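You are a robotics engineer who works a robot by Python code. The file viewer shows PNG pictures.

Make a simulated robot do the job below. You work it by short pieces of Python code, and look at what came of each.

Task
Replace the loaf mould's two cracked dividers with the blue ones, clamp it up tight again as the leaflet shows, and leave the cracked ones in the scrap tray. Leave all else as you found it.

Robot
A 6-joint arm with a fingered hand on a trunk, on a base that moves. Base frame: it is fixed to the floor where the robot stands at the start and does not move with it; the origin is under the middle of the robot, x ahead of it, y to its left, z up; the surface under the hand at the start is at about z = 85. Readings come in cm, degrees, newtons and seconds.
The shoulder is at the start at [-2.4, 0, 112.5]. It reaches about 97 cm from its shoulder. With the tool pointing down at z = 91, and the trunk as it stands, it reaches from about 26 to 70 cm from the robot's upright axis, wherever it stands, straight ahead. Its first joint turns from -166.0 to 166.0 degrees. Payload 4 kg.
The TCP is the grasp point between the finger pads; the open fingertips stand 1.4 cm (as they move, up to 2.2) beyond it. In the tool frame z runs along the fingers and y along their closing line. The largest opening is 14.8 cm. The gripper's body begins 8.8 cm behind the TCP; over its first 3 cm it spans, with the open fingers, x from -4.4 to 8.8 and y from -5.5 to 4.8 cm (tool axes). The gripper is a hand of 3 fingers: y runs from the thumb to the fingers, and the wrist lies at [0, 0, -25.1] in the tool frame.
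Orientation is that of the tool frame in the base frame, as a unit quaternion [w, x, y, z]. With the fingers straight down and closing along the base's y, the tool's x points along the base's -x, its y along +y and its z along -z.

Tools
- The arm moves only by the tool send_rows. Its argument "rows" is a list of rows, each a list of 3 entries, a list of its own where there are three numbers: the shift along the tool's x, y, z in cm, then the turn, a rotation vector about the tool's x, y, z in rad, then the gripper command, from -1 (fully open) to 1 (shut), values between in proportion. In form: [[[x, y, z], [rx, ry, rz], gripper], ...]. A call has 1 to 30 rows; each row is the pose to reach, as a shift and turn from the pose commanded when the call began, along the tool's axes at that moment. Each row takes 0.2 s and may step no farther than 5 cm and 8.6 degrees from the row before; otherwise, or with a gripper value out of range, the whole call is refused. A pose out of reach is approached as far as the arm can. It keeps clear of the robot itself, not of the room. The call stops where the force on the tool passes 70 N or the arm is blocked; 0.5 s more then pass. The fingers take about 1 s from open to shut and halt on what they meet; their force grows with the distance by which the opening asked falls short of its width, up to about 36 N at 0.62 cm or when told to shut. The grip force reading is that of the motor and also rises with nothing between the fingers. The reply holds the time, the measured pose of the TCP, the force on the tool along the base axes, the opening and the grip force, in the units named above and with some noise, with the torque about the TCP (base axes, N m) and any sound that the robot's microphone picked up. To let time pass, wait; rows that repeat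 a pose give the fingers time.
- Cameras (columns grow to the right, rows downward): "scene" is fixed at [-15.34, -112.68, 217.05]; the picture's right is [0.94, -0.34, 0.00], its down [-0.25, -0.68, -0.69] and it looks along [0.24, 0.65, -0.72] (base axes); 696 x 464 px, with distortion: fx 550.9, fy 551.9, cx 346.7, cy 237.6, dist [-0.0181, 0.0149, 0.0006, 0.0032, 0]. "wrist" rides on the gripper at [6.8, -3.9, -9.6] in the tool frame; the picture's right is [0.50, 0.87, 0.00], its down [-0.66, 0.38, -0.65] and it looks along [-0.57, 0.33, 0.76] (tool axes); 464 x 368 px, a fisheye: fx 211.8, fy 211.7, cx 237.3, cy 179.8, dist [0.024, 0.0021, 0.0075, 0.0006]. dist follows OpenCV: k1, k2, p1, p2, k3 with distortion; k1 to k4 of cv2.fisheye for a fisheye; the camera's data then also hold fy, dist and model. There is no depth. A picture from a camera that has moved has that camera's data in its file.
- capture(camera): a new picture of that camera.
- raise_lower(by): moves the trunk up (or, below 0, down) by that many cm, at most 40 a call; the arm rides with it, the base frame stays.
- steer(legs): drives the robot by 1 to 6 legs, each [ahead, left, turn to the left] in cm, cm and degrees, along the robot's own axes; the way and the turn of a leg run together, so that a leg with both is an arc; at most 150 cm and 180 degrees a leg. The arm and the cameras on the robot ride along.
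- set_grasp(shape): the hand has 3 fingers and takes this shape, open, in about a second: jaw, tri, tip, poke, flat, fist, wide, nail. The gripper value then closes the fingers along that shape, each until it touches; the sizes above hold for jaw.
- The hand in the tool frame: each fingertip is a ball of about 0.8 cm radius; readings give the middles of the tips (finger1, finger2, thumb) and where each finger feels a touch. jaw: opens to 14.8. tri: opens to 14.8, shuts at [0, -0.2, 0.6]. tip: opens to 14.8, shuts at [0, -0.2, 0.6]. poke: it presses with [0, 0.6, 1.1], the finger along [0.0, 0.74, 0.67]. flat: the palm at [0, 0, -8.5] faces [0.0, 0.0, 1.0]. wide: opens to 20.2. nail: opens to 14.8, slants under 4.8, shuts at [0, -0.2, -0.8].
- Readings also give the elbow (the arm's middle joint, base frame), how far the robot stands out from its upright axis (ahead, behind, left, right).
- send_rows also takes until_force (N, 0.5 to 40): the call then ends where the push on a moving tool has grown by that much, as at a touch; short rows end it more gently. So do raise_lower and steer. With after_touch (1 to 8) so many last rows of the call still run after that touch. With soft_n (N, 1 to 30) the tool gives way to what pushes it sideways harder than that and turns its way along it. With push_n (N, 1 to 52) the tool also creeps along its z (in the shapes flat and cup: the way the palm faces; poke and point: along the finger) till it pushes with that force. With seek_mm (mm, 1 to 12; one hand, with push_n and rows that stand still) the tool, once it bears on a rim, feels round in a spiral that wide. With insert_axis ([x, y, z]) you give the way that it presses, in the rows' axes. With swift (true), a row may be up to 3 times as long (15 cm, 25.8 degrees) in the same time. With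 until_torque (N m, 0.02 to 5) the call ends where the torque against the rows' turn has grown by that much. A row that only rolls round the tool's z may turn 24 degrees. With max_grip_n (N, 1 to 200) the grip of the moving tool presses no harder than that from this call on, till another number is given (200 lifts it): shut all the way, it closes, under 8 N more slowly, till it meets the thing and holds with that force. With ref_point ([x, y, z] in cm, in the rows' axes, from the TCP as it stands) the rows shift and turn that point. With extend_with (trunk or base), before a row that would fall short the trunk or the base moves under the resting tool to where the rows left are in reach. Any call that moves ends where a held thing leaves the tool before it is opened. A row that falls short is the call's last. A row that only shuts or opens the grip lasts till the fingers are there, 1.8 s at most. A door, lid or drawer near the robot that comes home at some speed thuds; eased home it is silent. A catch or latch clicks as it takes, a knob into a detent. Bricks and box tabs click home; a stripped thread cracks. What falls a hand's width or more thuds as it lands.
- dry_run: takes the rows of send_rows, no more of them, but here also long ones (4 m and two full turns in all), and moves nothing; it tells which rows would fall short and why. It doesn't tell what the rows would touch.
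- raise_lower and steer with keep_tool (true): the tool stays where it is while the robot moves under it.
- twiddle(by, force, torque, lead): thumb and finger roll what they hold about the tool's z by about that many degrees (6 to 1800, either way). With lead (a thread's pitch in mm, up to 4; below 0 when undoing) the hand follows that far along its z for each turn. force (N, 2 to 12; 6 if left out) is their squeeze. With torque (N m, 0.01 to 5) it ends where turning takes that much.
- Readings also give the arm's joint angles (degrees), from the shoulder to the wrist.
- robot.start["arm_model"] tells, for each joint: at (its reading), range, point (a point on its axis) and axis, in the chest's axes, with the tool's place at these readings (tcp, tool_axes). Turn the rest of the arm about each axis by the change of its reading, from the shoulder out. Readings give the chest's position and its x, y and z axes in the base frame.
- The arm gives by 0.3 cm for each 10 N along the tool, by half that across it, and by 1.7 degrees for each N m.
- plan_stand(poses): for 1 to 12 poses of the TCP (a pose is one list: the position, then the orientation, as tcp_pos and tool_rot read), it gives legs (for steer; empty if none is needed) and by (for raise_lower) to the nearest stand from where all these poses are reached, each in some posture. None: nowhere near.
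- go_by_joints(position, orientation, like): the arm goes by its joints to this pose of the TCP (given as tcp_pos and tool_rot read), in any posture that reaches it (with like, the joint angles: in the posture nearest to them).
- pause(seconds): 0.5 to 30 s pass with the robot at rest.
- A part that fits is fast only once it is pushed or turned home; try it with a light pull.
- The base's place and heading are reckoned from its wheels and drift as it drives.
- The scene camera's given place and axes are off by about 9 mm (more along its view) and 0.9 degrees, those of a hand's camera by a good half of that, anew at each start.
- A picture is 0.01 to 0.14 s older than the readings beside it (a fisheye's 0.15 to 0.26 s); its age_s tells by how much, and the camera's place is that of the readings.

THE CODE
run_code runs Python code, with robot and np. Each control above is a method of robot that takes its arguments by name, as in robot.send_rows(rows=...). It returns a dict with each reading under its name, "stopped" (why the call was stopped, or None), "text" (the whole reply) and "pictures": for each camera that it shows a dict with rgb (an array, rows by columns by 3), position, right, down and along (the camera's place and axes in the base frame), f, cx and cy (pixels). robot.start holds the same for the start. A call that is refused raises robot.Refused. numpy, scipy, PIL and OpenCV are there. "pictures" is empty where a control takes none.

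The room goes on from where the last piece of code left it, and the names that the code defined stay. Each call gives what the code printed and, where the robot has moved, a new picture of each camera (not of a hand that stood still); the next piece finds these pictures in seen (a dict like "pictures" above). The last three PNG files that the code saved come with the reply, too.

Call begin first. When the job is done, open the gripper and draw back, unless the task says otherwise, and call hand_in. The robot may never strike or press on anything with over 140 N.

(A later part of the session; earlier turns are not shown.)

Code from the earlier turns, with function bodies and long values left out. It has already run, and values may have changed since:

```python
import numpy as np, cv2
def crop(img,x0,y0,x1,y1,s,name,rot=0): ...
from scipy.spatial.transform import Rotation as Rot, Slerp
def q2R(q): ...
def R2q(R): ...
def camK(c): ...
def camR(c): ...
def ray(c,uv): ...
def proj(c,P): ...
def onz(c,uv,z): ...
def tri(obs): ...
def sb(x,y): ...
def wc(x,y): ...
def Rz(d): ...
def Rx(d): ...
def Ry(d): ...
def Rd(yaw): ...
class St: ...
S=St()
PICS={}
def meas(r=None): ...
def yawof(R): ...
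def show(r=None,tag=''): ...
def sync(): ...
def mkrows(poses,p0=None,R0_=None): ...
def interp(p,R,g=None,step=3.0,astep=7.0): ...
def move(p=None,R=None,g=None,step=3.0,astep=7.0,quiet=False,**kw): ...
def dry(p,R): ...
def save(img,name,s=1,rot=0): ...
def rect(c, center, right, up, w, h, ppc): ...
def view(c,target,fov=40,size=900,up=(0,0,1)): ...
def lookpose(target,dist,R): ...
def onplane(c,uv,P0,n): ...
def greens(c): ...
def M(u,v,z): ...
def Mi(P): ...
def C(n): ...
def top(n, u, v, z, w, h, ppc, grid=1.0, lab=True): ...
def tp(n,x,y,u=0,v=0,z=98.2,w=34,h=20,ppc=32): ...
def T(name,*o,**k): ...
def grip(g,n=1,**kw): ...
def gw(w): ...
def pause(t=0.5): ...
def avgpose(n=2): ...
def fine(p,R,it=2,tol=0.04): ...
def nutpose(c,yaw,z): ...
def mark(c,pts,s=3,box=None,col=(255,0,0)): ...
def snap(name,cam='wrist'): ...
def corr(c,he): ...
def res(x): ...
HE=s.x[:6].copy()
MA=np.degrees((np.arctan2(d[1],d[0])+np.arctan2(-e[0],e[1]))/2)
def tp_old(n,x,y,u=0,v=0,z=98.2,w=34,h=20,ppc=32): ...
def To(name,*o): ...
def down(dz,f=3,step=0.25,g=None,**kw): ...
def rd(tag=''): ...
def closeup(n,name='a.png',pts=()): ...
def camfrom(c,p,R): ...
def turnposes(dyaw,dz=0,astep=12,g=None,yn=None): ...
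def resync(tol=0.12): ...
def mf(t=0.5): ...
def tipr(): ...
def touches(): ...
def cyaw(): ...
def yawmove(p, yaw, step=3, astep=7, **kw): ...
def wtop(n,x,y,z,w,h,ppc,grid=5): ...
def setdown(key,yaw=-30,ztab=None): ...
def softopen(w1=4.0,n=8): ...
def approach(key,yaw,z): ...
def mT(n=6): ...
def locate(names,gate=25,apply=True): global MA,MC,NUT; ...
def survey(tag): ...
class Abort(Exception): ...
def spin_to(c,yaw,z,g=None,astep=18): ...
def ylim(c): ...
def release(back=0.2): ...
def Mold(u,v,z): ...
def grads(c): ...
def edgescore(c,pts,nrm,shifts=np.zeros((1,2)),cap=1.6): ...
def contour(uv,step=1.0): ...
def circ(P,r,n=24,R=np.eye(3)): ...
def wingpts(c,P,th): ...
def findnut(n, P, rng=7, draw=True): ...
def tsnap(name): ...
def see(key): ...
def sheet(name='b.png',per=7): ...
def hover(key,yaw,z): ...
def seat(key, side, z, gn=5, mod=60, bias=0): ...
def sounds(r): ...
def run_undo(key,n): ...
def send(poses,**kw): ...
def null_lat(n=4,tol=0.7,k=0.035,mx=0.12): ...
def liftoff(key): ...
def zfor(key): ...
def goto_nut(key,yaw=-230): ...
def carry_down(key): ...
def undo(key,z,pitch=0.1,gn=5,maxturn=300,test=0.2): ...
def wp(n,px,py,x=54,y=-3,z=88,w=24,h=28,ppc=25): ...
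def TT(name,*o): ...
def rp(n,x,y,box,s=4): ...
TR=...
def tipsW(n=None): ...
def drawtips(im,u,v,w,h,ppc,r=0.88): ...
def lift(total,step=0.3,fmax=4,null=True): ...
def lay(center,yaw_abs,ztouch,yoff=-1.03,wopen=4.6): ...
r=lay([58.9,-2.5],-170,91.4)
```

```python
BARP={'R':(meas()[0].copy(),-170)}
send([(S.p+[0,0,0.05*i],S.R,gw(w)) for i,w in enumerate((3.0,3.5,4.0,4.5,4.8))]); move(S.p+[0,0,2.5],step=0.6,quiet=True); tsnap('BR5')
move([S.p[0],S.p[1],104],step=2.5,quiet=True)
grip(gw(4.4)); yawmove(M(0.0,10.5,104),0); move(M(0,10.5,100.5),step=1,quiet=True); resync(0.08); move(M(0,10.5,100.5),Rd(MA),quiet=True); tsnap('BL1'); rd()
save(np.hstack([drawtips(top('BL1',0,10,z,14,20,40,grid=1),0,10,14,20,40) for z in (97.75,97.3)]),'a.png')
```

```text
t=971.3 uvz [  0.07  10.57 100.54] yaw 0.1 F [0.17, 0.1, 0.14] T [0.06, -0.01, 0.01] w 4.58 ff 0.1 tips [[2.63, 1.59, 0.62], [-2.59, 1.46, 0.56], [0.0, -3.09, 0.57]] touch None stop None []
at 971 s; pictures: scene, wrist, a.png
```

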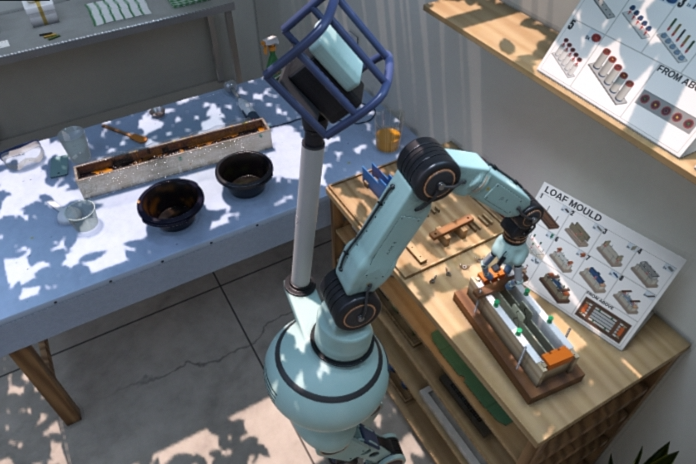

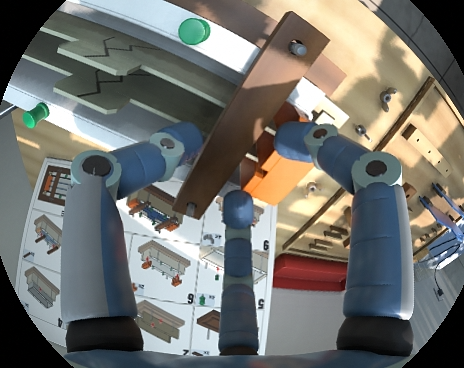

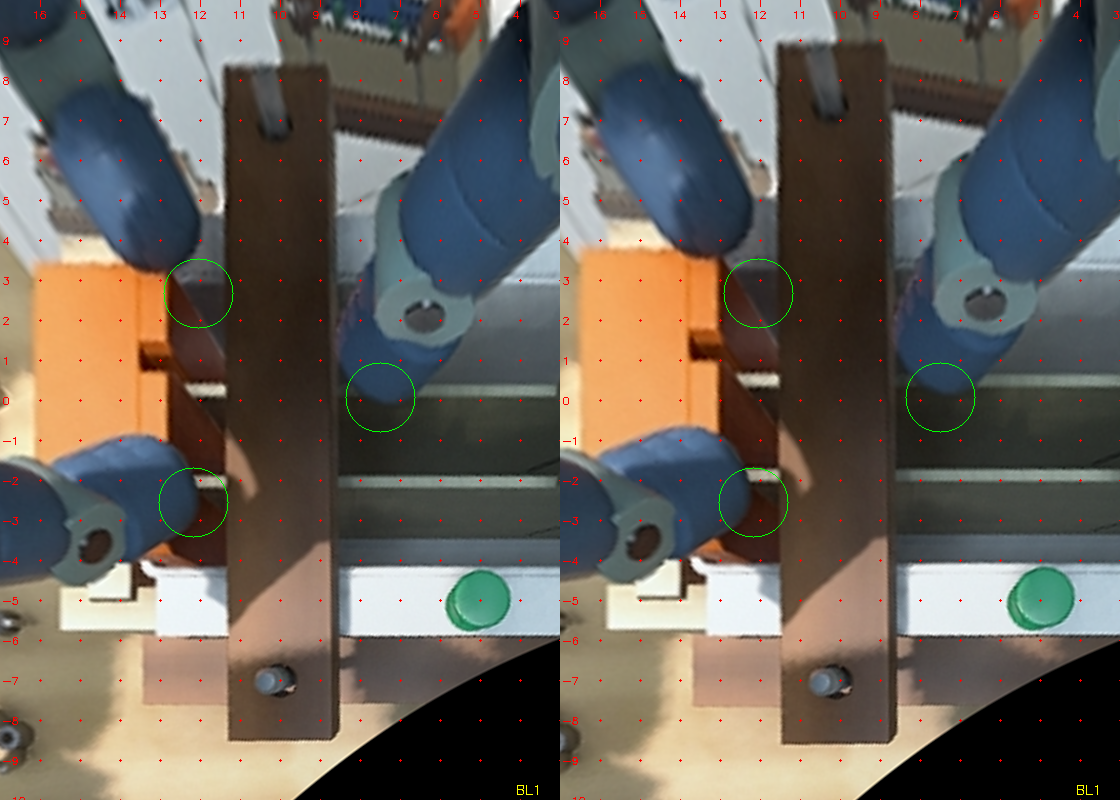

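```python
move(S.p+Rz(MA)@[-0.07,-0.05,0],quiet=True)
r=down(S.p[2]-98.25,3,0.12); rd('down'); print(r['stopped'])
assert meas()[0][2]<98.5
move(S.p+Rz(MA)@[0,0.1,0],quiet=True)
grip(1.0,max_grip_n=6); pause(1.5); rd('grip')
print(null_lat()); rd()
assert all(t is not None for t in touches())
lift(2.8,0.4)
move(S.p+[0,0,3],step=0.8,quiet=True); tsnap('BL4'); rd()
```

```text
down t=976.2 uvz [-0.03 10.51 98.28] yaw 0.1 F [-0.6, -1.2, 1.3] T [0.01, 0.04, 0.02] w 4.61 ff 0.1 tips [[2.67, 1.51, 0.61], [-2.61, 1.48, 0.54], [0.0, -3.09, 0.57]] touch [[3.03, 2.18, 0.41], [-2.94, 2.22, 0.33], None] stop None []
None
grip t=979.1 uvz [-0.13 10.73 98.28] yaw 0.1 F [0.7, 3.32, 1.21] T [0.01, 0.0, 0.0] w 2.68 ff 6.0 tips [[1.59, 1.08, 0.42], [-0.55, 1.01, 0.69], [0.02, -2.69, 0.64]] touch [[1.5, 0.59, 0.38], [-0.59, 0.49, 0.63], [-0.03, -2.05, 0.59]] stop None []
[-0.66  2.49 -0.12]
 t=983.3 uvz [ 0.11 11.01 98.27] yaw 0.0 F [0.0, 0.6, 0.5] T [0.0, 0.0, -0.03] w 2.74 ff 6.1 tips [[1.6, 0.89, 0.52], [-0.57, 0.76, 0.63], [0.0, -2.91, 0.63]] touch [[1.61, 0.31, 0.52], [-0.59, 0.27, 0.69], [-0.01, -2.36, 0.62]] stop None []
0.4 [ 0.09  0.77 -0.44] [-0.01, -0.04, -0.03] 2.72 [1.83 0.95 2.91]
0.8 [ 0.06  0.43 -0.88] [0.02, -0.03, -0.03] 2.7 [1.83 0.93 2.91]
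1.2 [ 0.22  0.35 -0.39] [-0.01, -0.02, -0.06] 2.69 [1.83 0.93 2.91]
1.6 [-0.21  0.28 -0.64] [0.02, 0.04, 0.0] 2.69 [1.72 0.93 2.91]
2.0 [-0.54  0.78 -0.48] [0.04, -0.01, -0.06] 2.69 [1.89 0.93 2.91]
2.4 [-0.5   0.25 -0.59] [0.0, -0.03, -0.02] 2.69 [1.89 0.93 2.91]
2.8 [ 0.09  0.05 -0.67] [-0.01, 0.0, 0.01] 2.69 [1.89 0.93 2.91]
 t=992.3 uvz [  0.05  10.9  104.14] yaw 0.1 F [0.32, -0.15, -0.69] T [-0.01, 0.01, -0.01] w 2.69 ff 6.2 tips [[1.72, 0.78, 0.52], [-0.59, 0.72, 0.65], [0.0, -2.91, 0.63]] touch [[1.58, 0.18, 0.47], [-0.55, 0.17, 0.65], [0.06, -2.37, 0.56]] stop None []
at 992 s; pictures: scene, wrist
```

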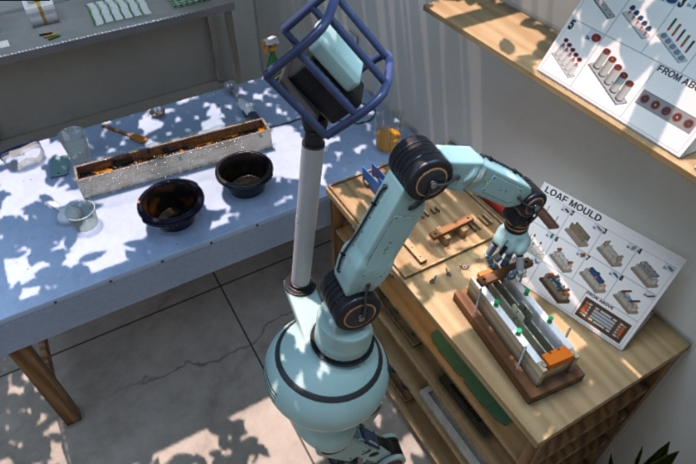

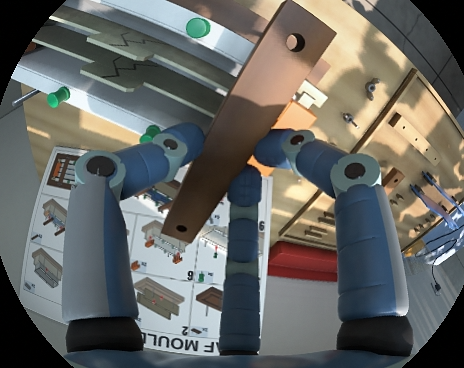

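```python
r=lay([44.5,-2.2],-80.1,89.0,yoff=-1.08); snap('tmp'); save(PICS['tmp']['rgb'],'a.png',2,2)
```

```text
stopped in row 15: the force on the tool changed by as much as was asked; the commanded pose now lies on the row's line, as far along as the tool got
touch t=1007.0 uvz [-9.73 42.43 88.77] yaw -83.2 F [0.33, -0.5, 0.24] T [0.01, 0.01, 0.02] w 2.69 ff 6.4 tips [[1.72, 0.78, 0.52], [-0.59, 0.72, 0.65], [0.0, -2.91, 0.63]] touch [[1.53, 0.21, 0.49], [-0.58, 0.17, 0.64], [0.01, -2.36, 0.6]] stop None []
at 1008 s; pictures: scene, wrist, a.png
```

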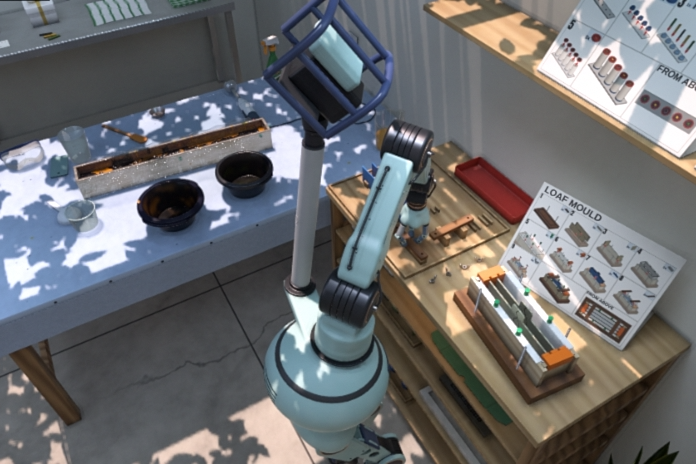

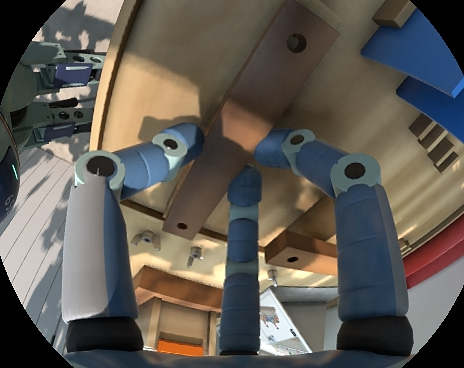

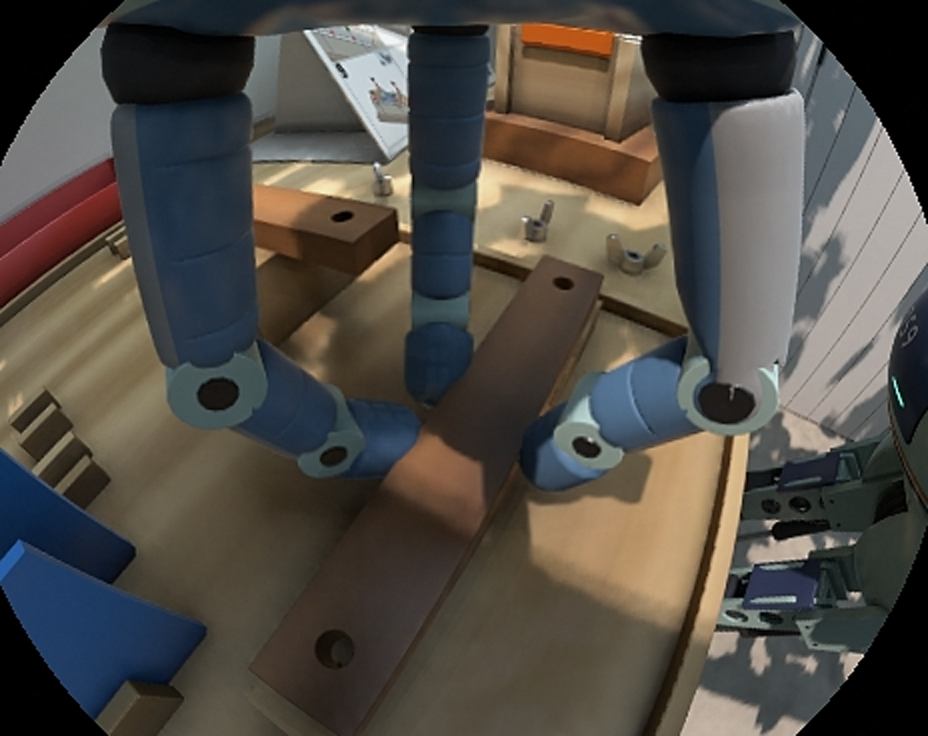

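```python
BARP['L']=(meas()[0].copy(),-80.1)
send([(S.p+[0,0,0.03*i],S.R,gw(w)) for i,w in enumerate((3.1,3.6,4.1,4.6,4.9))]); move(S.p+[0,0,2.5],step=0.6,quiet=True); tsnap('BL5')
move([S.p[0],S.p[1],106],step=2.5,quiet=True)
TC=np.mean(TR,0); TA=10.3; tu=Rz(TA)@[1,0,0]; tv=Rz(TA)@[0,1,0]; print(TC)
def traypose(tilt,yaw,edge_u=4.6,zf=85.5,L=8.7):
    R=Rot.from_rotvec(-np.radians(tilt)*tv).as_matrix()@Rd(yaw+TA)
    e=TC+tu*edge_u; e[2]=zf
    return e-R[:,2]*L,R
def drypath(poses):
    r=robot.dry_run(rows=mkrows([(np.array(p,float),R,S.g) for p,R in poses])); print(r['text'])
for tilt,yaw in ((35,-90),(40,-90)):
    p,R=traypose(tilt,yaw); print(p,R[:,2]); drypath([(p+[0,0,10],R),(p,R)])
p,R=traypose(45,90); drypath([([55,0,108],Rd(0)),([58,5,108],Rd(90)),(p+[0,0,10],R),(p,R)])
drypath([(M(0,0,110),Rd(-180)),(M(0,0,110),Rd(MA-270)),(M(0,0,98),Rd(MA-270))])
```

```text
[84.64 11.62 88.97]
[84.25 11.55 92.63] [ 0.56  0.1  -0.82]
would fall short: row 1 (row 1: the arm is stretched; short by 0.9 cm and 1.0 degrees; another posture of the arm reaches the last pose; with extend_with the robot looks for a place from which the rows are in reach)
fingertips at the last pose, as now bent (base frame): [[85.5, 14.4, 93.2], [86.5, 8.7, 93.2], [82.1, 10.9, 90.4]]
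[83.66 11.44 92.16] [ 0.63  0.11 -0.77]
every row is in reach
fingertips at the last pose, as now bent (base frame): [[84.9, 14.3, 92.9], [85.9, 8.6, 92.9], [81.7, 10.8, 89.7]]
would fall short: row 3, 4 (row 3: joint 6 at its end (1 is at the shoulder); short by 3.2 cm and 42.0 degrees; another posture of the arm reaches the last pose; with extend_with the robot looks for a place from which the rows are in reach)
fingertips at the last pose, as now bent (base frame): [[83.0, 8.1, 90.3], [82.0, 13.8, 90.3], [85.9, 11.5, 93.7]]
would fall short: row 2, 3 (row 2: joint 6 at its end (1 is at the shoulder); short by 0.2 cm and 23.0 degrees; another posture of the arm reaches the last pose; with extend_with the robot looks for a place from which the rows are in reach)
fingertips at the last pose, as now bent (base frame): [[56.1, -46.9, 97.5], [55.8, -41.1, 97.5], [60.9, -43.7, 97.5]]
at 1013 s; pictures: scene, wrist
```

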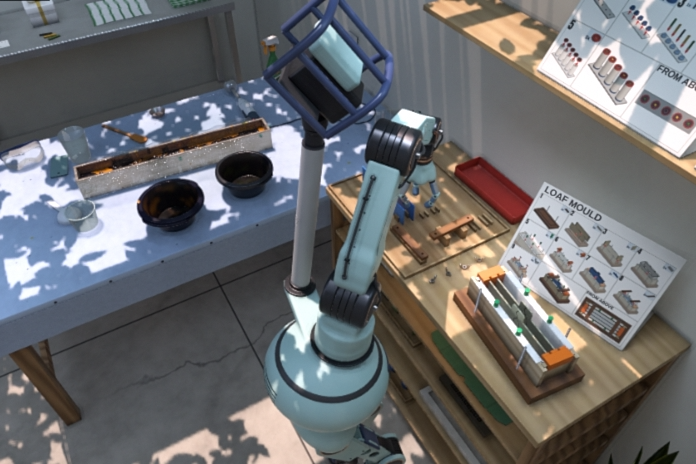

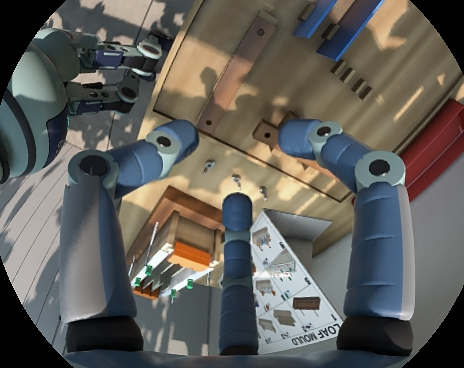

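```python
TOOLCAM=corr(camfrom(PICS['H_FR'],[0,0,0],np.eye(3)),HE)
bx=(130,70,350,260)
for nm_,(x,y) in {'distal':(745,520),'knuckle':(1055,420)}.items():
    uv=np.array([bx[2]-(x+.5)/5-.5,bx[3]-(y+.5)/5-.5]); print(nm_,onplane(TOOLCAM,uv,[0.95,0,0],[1,0,0]))
grip(gw(2.0))
yawmove(M(-1.3+0.45,0,105),-90); move(M(-0.85,0,101.2),step=1,quiet=True); resync(0.08); move(M(-0.85,0,101.2),Rd(MA-90),quiet=True); tsnap('DV1'); rd()
save(np.hstack([drawtips(top('DV1',0,0,z,12,12,50,grid=1),0,0,12,12,50) for z in (98.7,96.1)]),'a.png')
```

```text
distal [ 0.95 -2.42 -1.14]
knuckle [ 0.95 -4.42 -3.71]
 t=1020.8 uvz [ -1.04   0.03 101.31] yaw -90.1 F [0.06, 0.01, 0.04] T [0.01, 0.05, 0.01] w 2.1 ff 0.0 tips [[1.68, 0.85, 0.54], [-1.44, 0.88, 0.51], [0.02, -1.89, 0.57]] touch None stop None []
at 1021 s; pictures: scene, wrist, a.png
```

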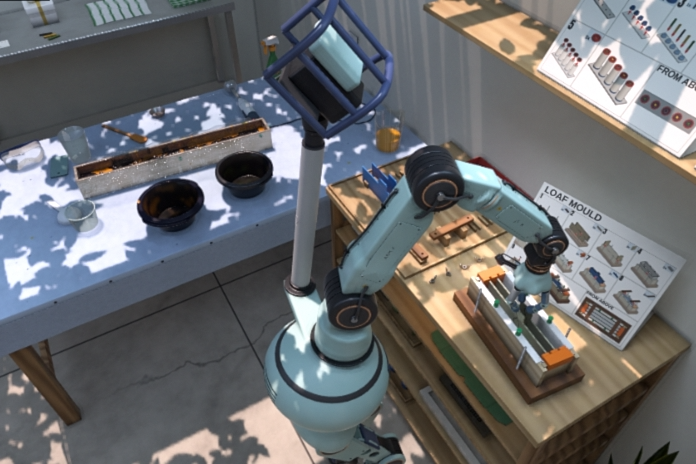

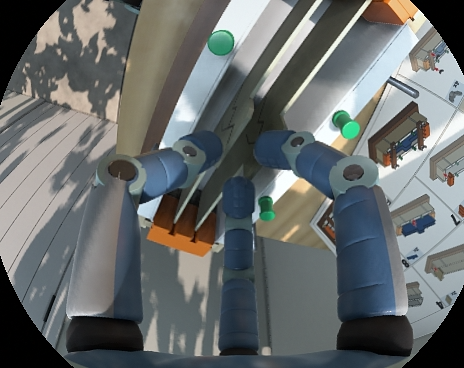

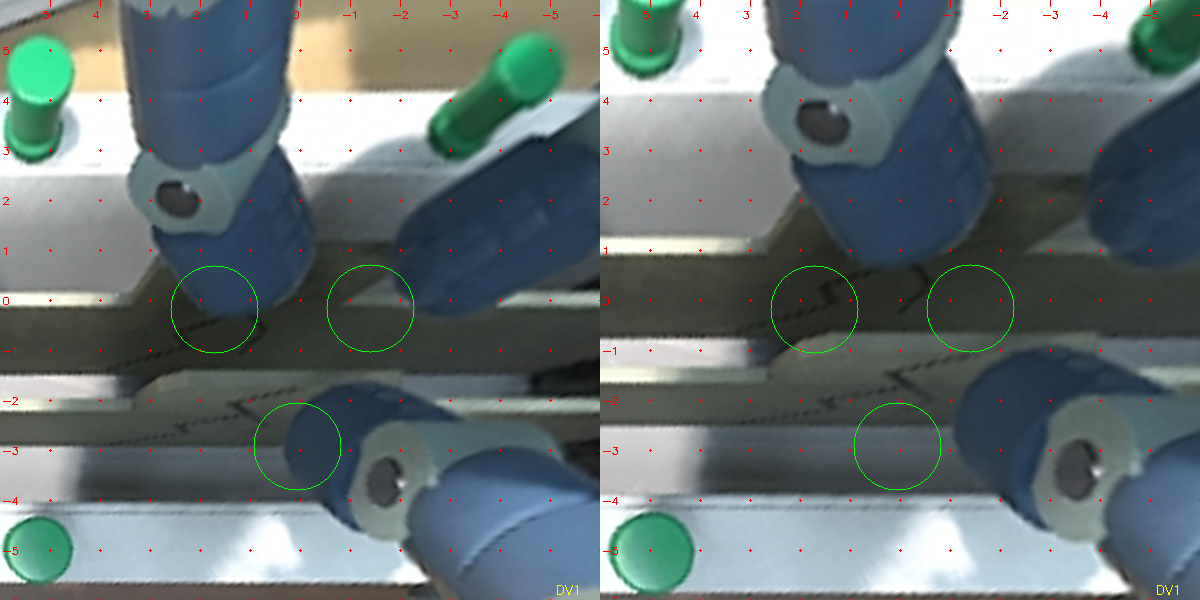

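```python
grip(gw(1.6))
r=down(S.p[2]-98.15,3,0.15); rd('down'); print(r['stopped'])
assert meas()[0][2]<98.6
grip(1.0,max_grip_n=8); pause(1.0); rd('grip')
print(null_lat()); rd()
tsnap('DV2'); save(PICS['DV2']['rgb'],'a.png',2.5,2)
```

```text
down t=1026.5 uvz [-1.04  0.   98.25] yaw -90.1 F [0.1, 0.0, 0.8] T [0.01, -0.03, 0.03] w 1.74 ff 0.1 tips [[1.5, 0.69, 0.62], [-1.47, 0.79, 0.48], [0.02, -1.73, 0.61]] touch [[2.51, 2.21, -0.5], None, None] stop None []
None
grip t=1028.7 uvz [-1.02 -0.01 98.23] yaw -90.1 F [-0.2, -0.22, -0.11] T [0.01, 0.04, -0.02] w 0.09 ff 8.3 tips [[0.65, 0.49, 0.51], [-0.57, 0.5, 0.4], [-0.01, -0.9, 0.63]] touch [[0.38, 0.21, 0.51], [-0.26, 0.25, 0.47], [-0.01, -0.39, 0.62]] stop None []
[-0.23 -0.13  0.05]
 t=1029.2 uvz [-1.02 -0.01 98.23] yaw -90.1 F [-0.23, -0.13, 0.05] T [0.02, 0.0, 0.0] w 0.09 ff 7.7 tips [[0.65, 0.49, 0.51], [-0.57, 0.5, 0.4], [-0.01, -0.9, 0.63]] touch [[0.44, 0.13, 0.49], [-0.29, 0.27, 0.56], [0.01, -0.43, 0.56]] stop None []
at 1030 s; pictures: scene, wrist, a.png
```

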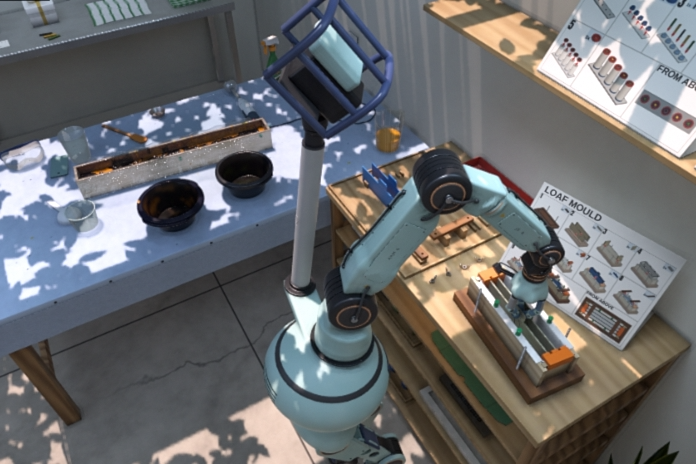

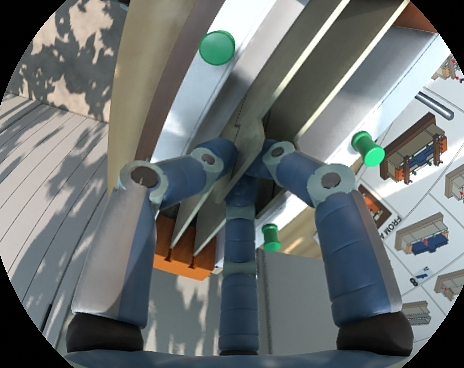

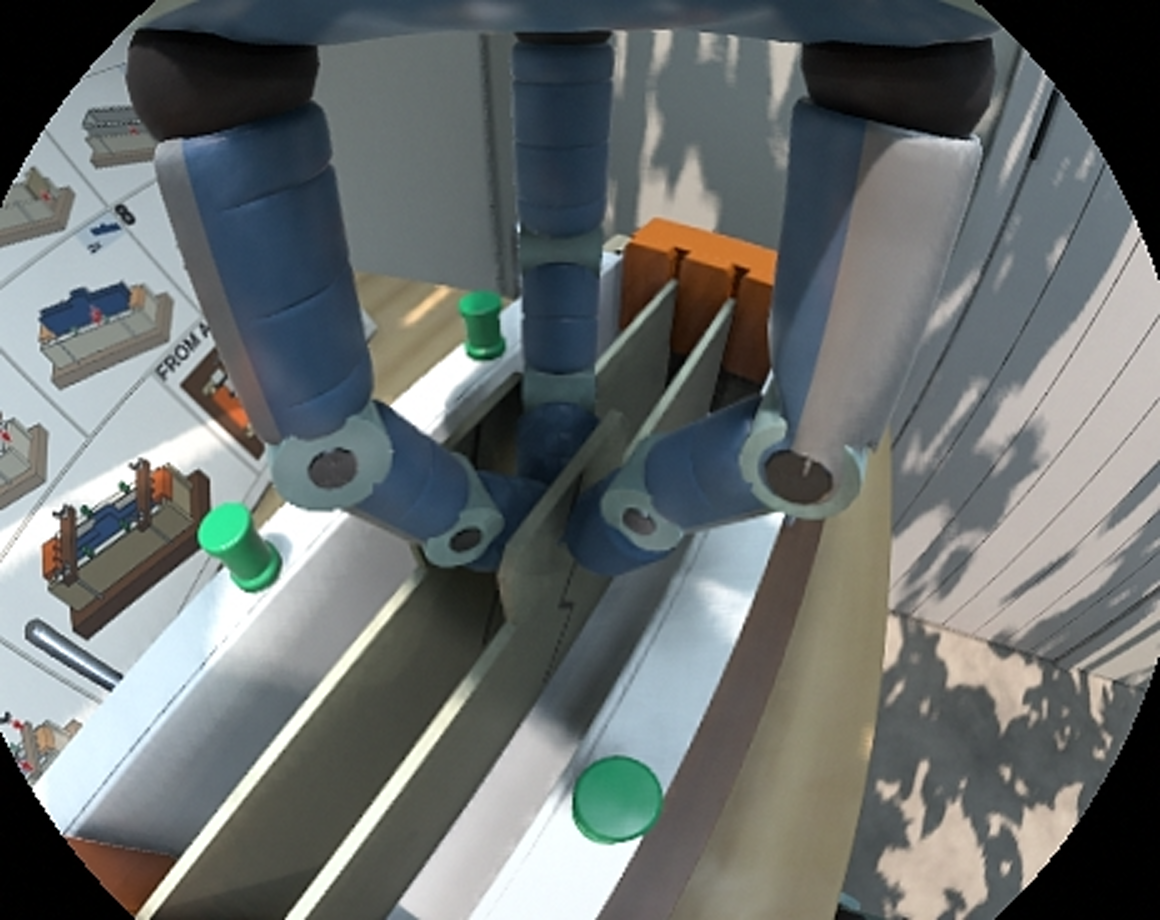

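```python
grip(1.0,max_grip_n=12)
lift(3.0,0.5,fmax=3); tsnap('DV3')
lift(7.5,1.25,fmax=3); tsnap('DV4'); rd()
save(np.hstack([PICS['DV4']['rgb'],PICS['DV3']['rgb']]),'a.png',1.7,2)
```

```text
0.5 [-0.05  0.26 -0.6 ] [0.01, 0.01, 0.02] 0.15 [0.81 0.72 0.9 ]
1.0 [ 0.28  0.08 -0.61] [-0.01, -0.01, 0.0] 0.15 [0.81 0.72 0.9 ]
1.5 [ 0.16  0.18 -0.72] [-0.02, -0.02, 0.03] 0.15 [0.81 0.72 0.9 ]
2.0 [-0.62 -0.28 -0.76] [0.04, 0.05, 0.0] 0.15 [0.81 0.72 0.9 ]
2.5 [ 0.09  0.22 -0.74] [0.02, -0.02, 0.02] 0.15 [0.81 0.72 0.9 ]
3.0 [-0.1  -0.04 -0.84] [0.02, 0.04, 0.02] 0.15 [0.81 0.72 0.9 ]
1.2 [-0.07  0.03 -0.94] [0.03, 0.05, 0.0] 0.15 [0.81 0.72 0.9 ]
2.5 [-0.18  0.1  -0.18] [-0.01, 0.01, 0.01] 0.15 [0.81 0.72 0.9 ]
3.8 [ 0.07  0.16 -1.1 ] [0.03, 0.02, 0.02] 0.14 [0.81 0.72 0.9 ]
5.0 [ 0.11 -0.24 -0.81] [-0.03, 0.01, -0.02] 0.14 [0.81 0.72 0.9 ]
6.2 [-0.08  0.33 -0.99] [0.02, 0.0, 0.02] 0.14 [0.81 0.72 0.9 ]
7.5 [-0.05 -0.06 -0.35] [0.03, -0.02, 0.0] 0.14 [0.81 0.72 0.9 ]
 t=1044.5 uvz [ -1.06  -0.01 108.77] yaw -90.1 F [0.3, -0.07, -0.93] T [0.03, -0.03, 0.02] w 0.14 ff 11.7 tips [[0.65, 0.49, 0.51], [-0.54, 0.48, 0.51], [-0.01, -0.9, 0.63]] touch [None, None, [0.02, -0.43, 0.66]] stop None []
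at 1045 s; pictures: scene, wrist, a.png
```

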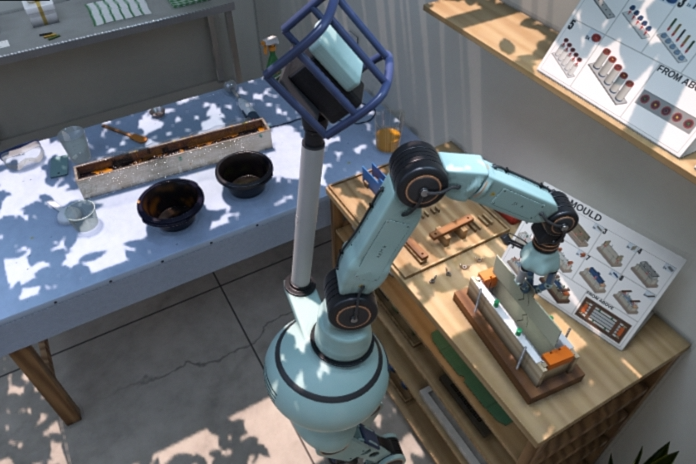

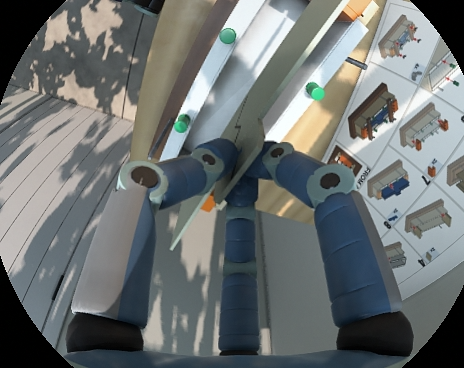

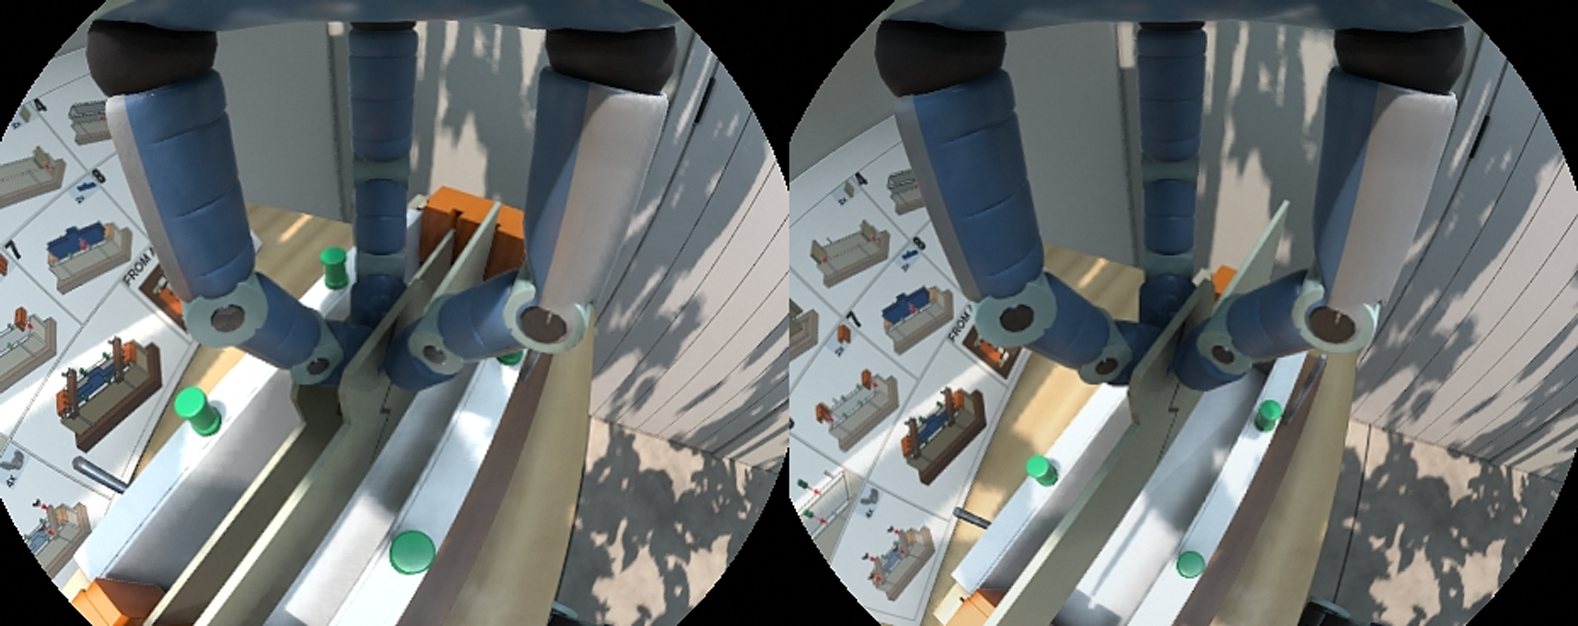

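```python
def to_tray(tilt=38):
    move([S.p[0],S.p[1],110.5],step=1,quiet=True)
    move([57,-8,110.5],Rd(TA-90),step=2.2,astep=4,quiet=True,until_force=None) if False else move([57,-8,110.5],Rd(TA-90),step=2.2,astep=4,quiet=True)
    p,R=traypose(tilt,-90,edge_u=3.6)
    move([68,7,104],R,step=1.5,astep=3,quiet=True); rd()
    r=move(p+[0,0,8],R,step=1.3,quiet=True); rd()
to_tray(); tsnap('TY1'); save(PICS['TY1']['rgb'],'a.png',2.5,2)
save(robot.capture(camera='scene')['pictures']['scene']['rgb'][110:250,400:560],'b.png',6)
```

```text
t=1052.4 uvz [ 13.52  49.9  103.96] yaw -83.3 F [-0.4, -0.2, -0.9] T [-0.04, -0.01, 0.02] w 0.14 ff 12.3 tips [[0.65, 0.49, 0.51], [-0.54, 0.48, 0.51], [-0.01, -0.9, 0.63]] touch [None, None, [0.01, -0.39, 0.58]] stop None []
 t=1055.3 uvz [ 28.65  53.36 100.25] yaw -83.2 F [0.6, 0.0, -0.2] T [0.0, 0.03, 0.04] w 0.14 ff 11.5 tips [[0.65, 0.49, 0.51], [-0.54, 0.48, 0.51], [-0.01, -0.9, 0.63]] touch [None, None, [0.01, -0.41, 0.61]] stop None []
at 1056 s; pictures: scene, wrist, a.png, b.png
```

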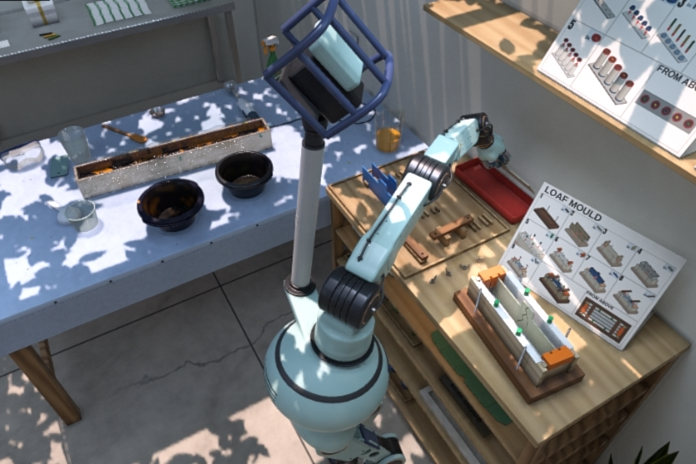

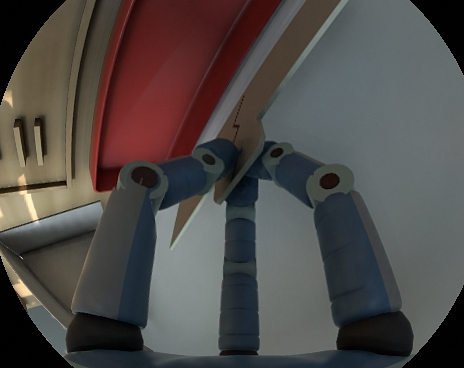

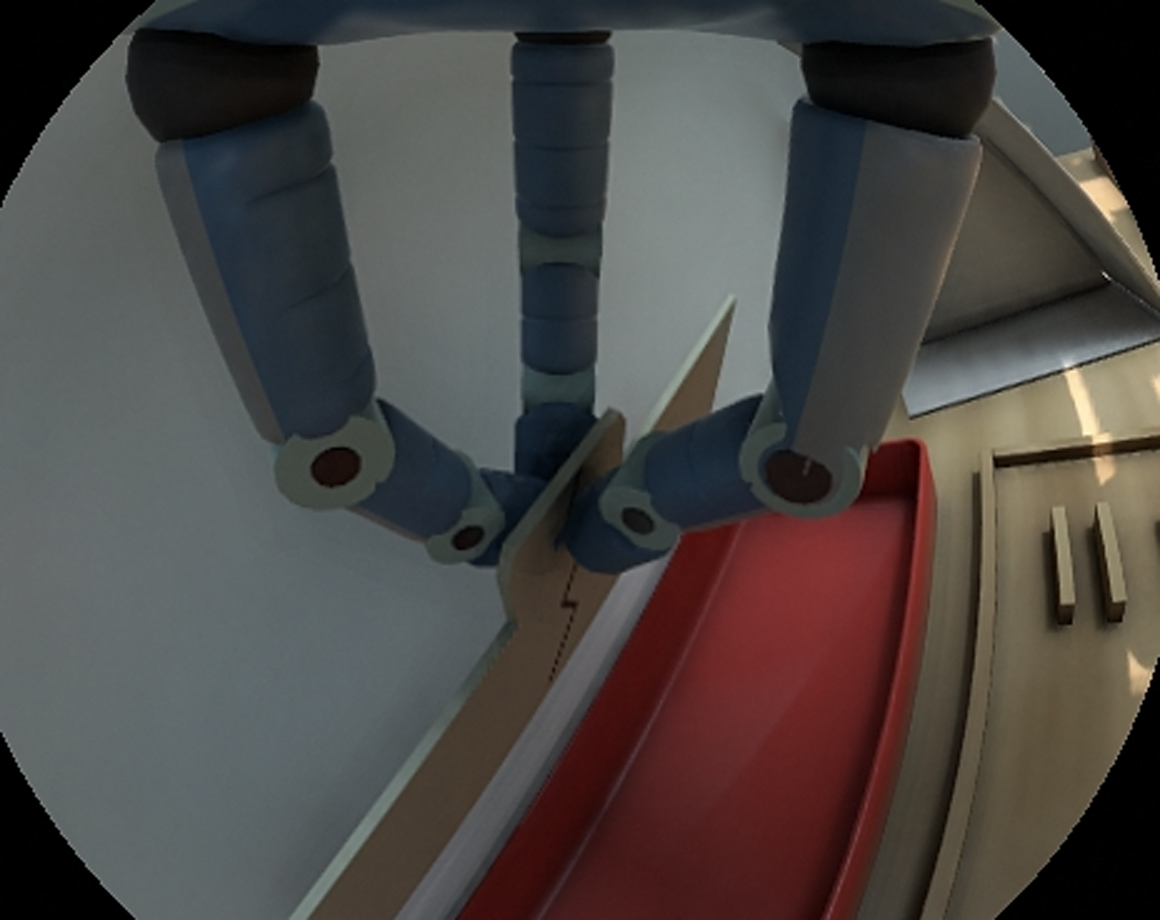

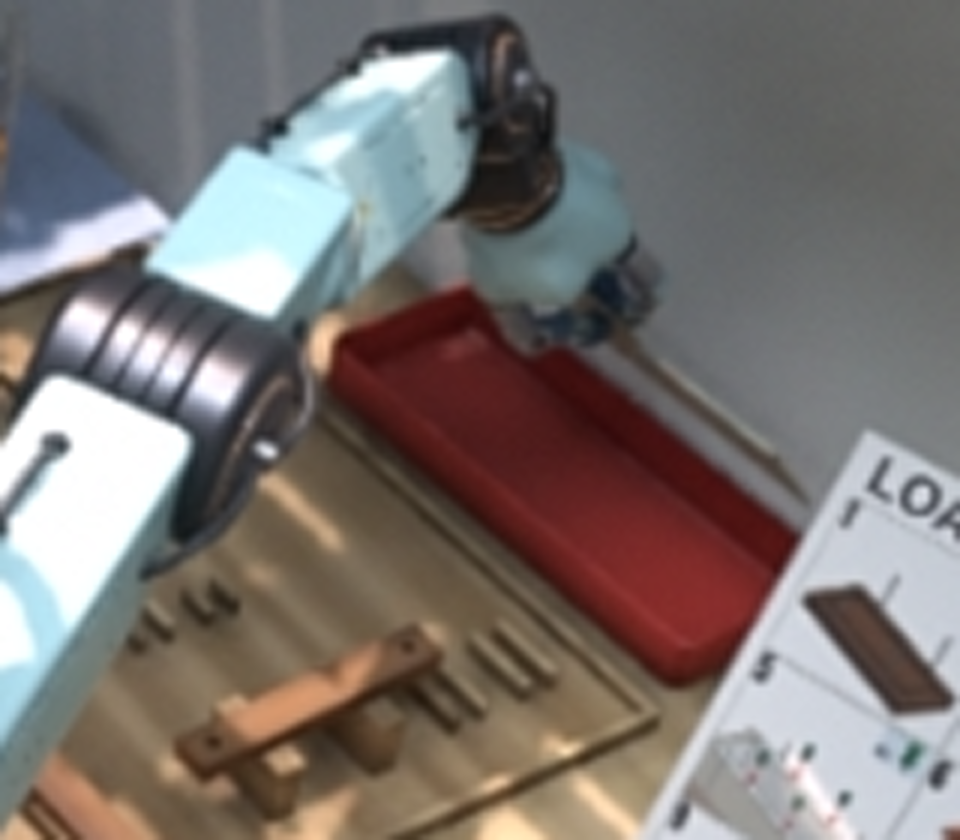

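```python
def poly(c,im,pts,s,col,closed=True,n=12):
    pts=[np.array(p,float) for p in pts]; pts=pts+pts[:1] if closed else pts
    for a,b in zip(pts[:-1],pts[1:]):
        uv=(proj(c,np.linspace(a,b,n))+.5)*s-.5
        for q in uv: cv2.circle(im,(int(q[0]),int(q[1])),1,col,-1)
    return im
def divpts(p,R,y=-0.15,top=1.95,h=6.8,x0=0): return [p+R@np.array([x0+x,y,z]) for x,z in ((13.35,top),(-13.35,top),(-13.35,top+h),(13.35,top+h))]
c=C('TY1'); im=mark(c,[],3)
poly(c,im,TR,3,(0,255,0),n=40)
fl=[TC+tu*a+tv*b+[0,0,85.4-TC[2]] for a,b in ((-5.2,15.3),(-5.2,-15.3),(5.2,-15.3),(5.2,15.3))]; poly(c,im,fl,3,(255,255,0),n=40)
poly(c,im,divpts(S.p,S.R),3,(0,255,255),n=40)
save(im[:800,200:1200],'a.png',1,2)
```

```text
at 1056 s; pictures: a.png
```

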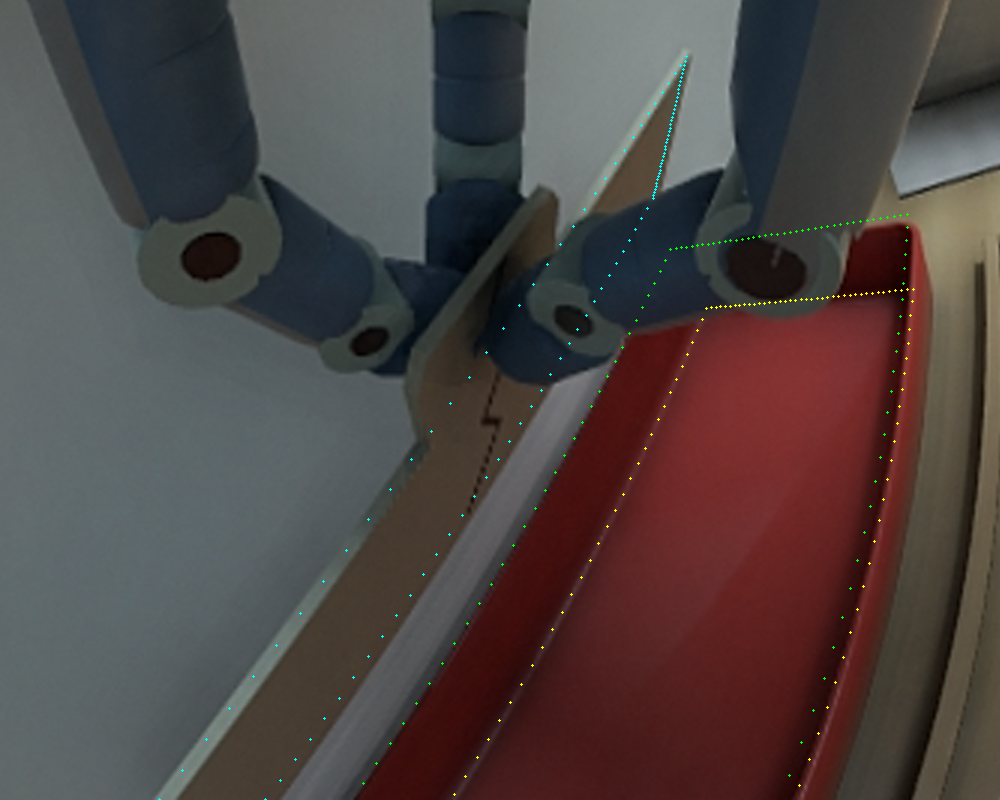

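```python
def into_tray(tilt=40,zf=85.5,eu=4.7):
    p,R=traypose(tilt,-90,edge_u=eu,zf=zf); p=p+tv*0.15
    r=move(p+[0,0,2.0],R,step=0.8,astep=2,quiet=True,until_force=3); rd()
    assert not r['stopped']
    r=down(3.0,1.5,0.12); print(r['stopped']); mf(); rd('touch')
into_tray(); tsnap('TY2'); save(PICS['TY2']['rgb'],'a.png',2.5,2)
```

```text
t=1058.7 uvz [29.11 53.78 93.99] yaw -83.4 F [0.1, -0.5, -1.2] T [0.02, 0.01, -0.01] w 0.14 ff 11.9 tips [[0.65, 0.49, 0.51], [-0.54, 0.48, 0.51], [-0.01, -0.9, 0.63]] touch [None, None, [-0.04, -0.4, 0.61]] stop None []
stopped in row 22: the force on the tool changed by as much as was asked; the commanded pose now lies on the row's line, as far along as the tool got
touch t=1064.0 uvz [29.25 53.71 91.98] yaw -83.3 F [0.62, 0.1, 0.01] T [0.01, -0.04, 0.0] w 0.14 ff 12.1 tips [[0.48, 0.55, 0.58], [-0.54, 0.48, 0.51], [-0.01, -0.9, 0.63]] touch [None, None, [0.01, -0.37, 0.59]] stop None []
at 1065 s; pictures: scene, wrist, a.png
```

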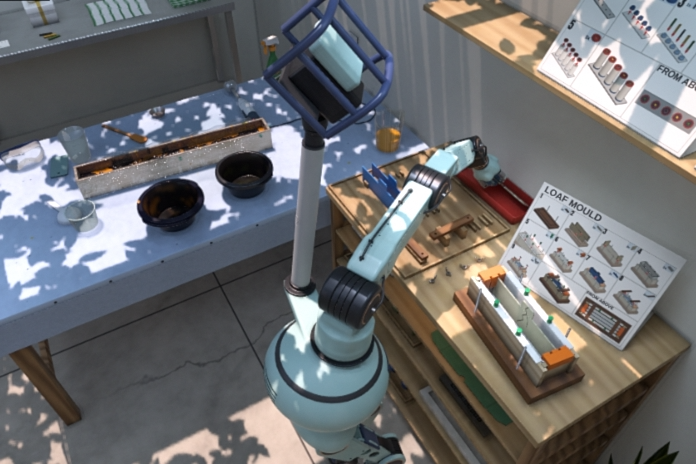

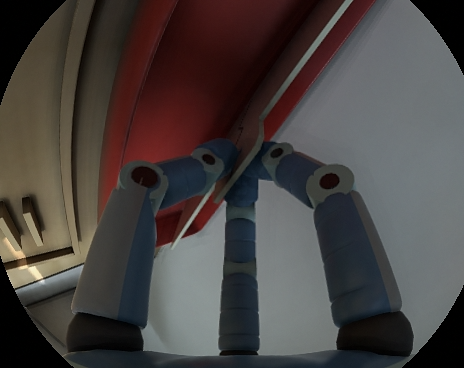

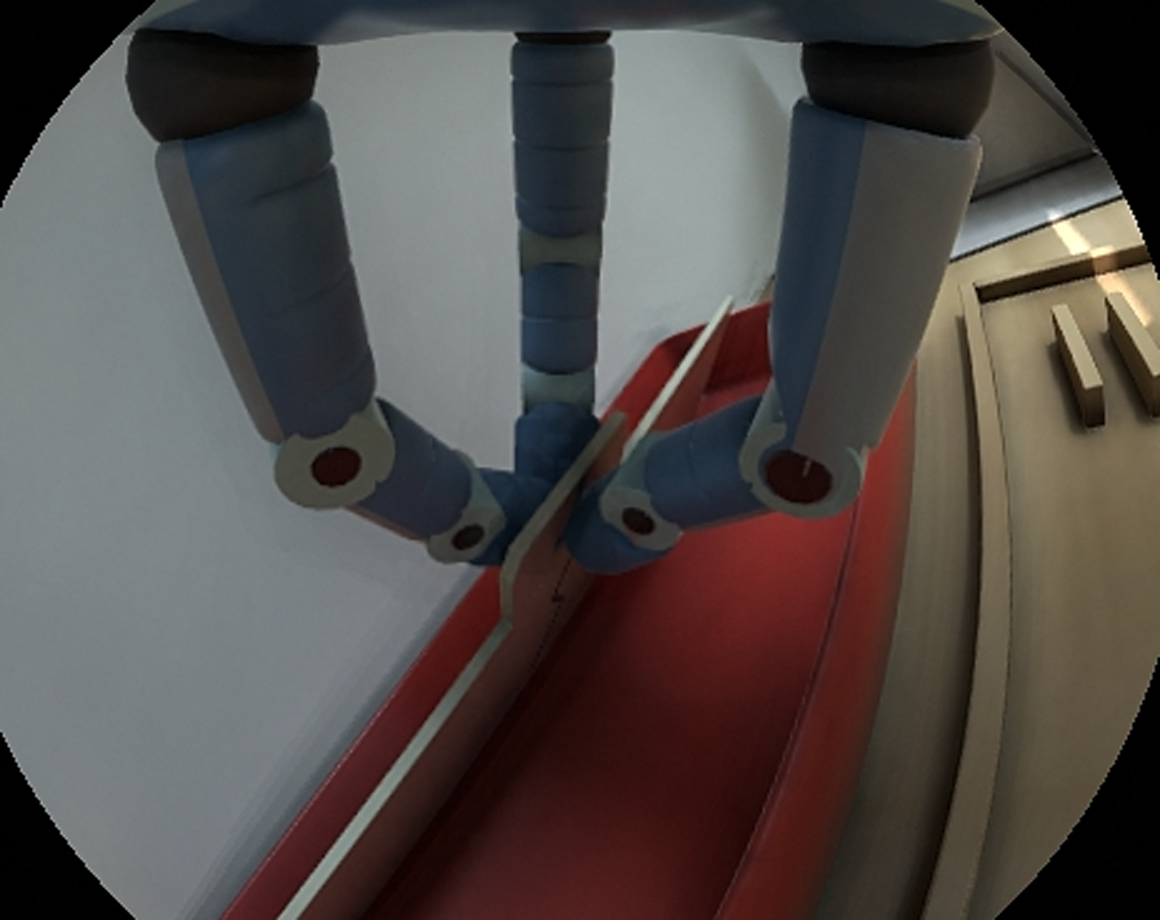

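```python
def let_down():
    send([(S.p,S.R,gw(w)) for w in (0.6,1.0,1.5,2.0,2.5,3.0)]); rd('open')
    r=move(S.p-tu*2.6+[0,0,-0.2],step=0.25,quiet=True,until_force=4); rd('back'); print(r['stopped'])
    pause(1); move(S.p-tu*1.0+[0,0,6],step=1,quiet=True)
let_down(); tsnap('TY3'); save(PICS['TY3']['rgb'],'a.png',2,2)
save(robot.capture(camera='scene')['pictures']['scene']['rgb'][110:250,400:560],'b.png',5)
```

```text
open t=1067.1 uvz [29.24 53.71 91.98] yaw -83.4 F [-0.14, -0.01, -0.33] T [0.0, 0.02, -0.01] w 3.0 ff 0.0 tips [[2.01, 1.06, 0.67], [-1.94, 1.12, 0.57], [0.02, -2.34, 0.68]] touch None stop None []
back t=1069.8 uvz [26.55 53.54 91.62] yaw -83.4 F [0.1, -0.2, 0.4] T [0.01, -0.04, 0.0] w 3.05 ff 0.1 tips [[1.95, 1.21, 0.57], [-1.94, 1.12, 0.57], [0.02, -2.34, 0.68]] touch None stop None []
None
at 1073 s; pictures: scene, wrist, a.png, b.png
```

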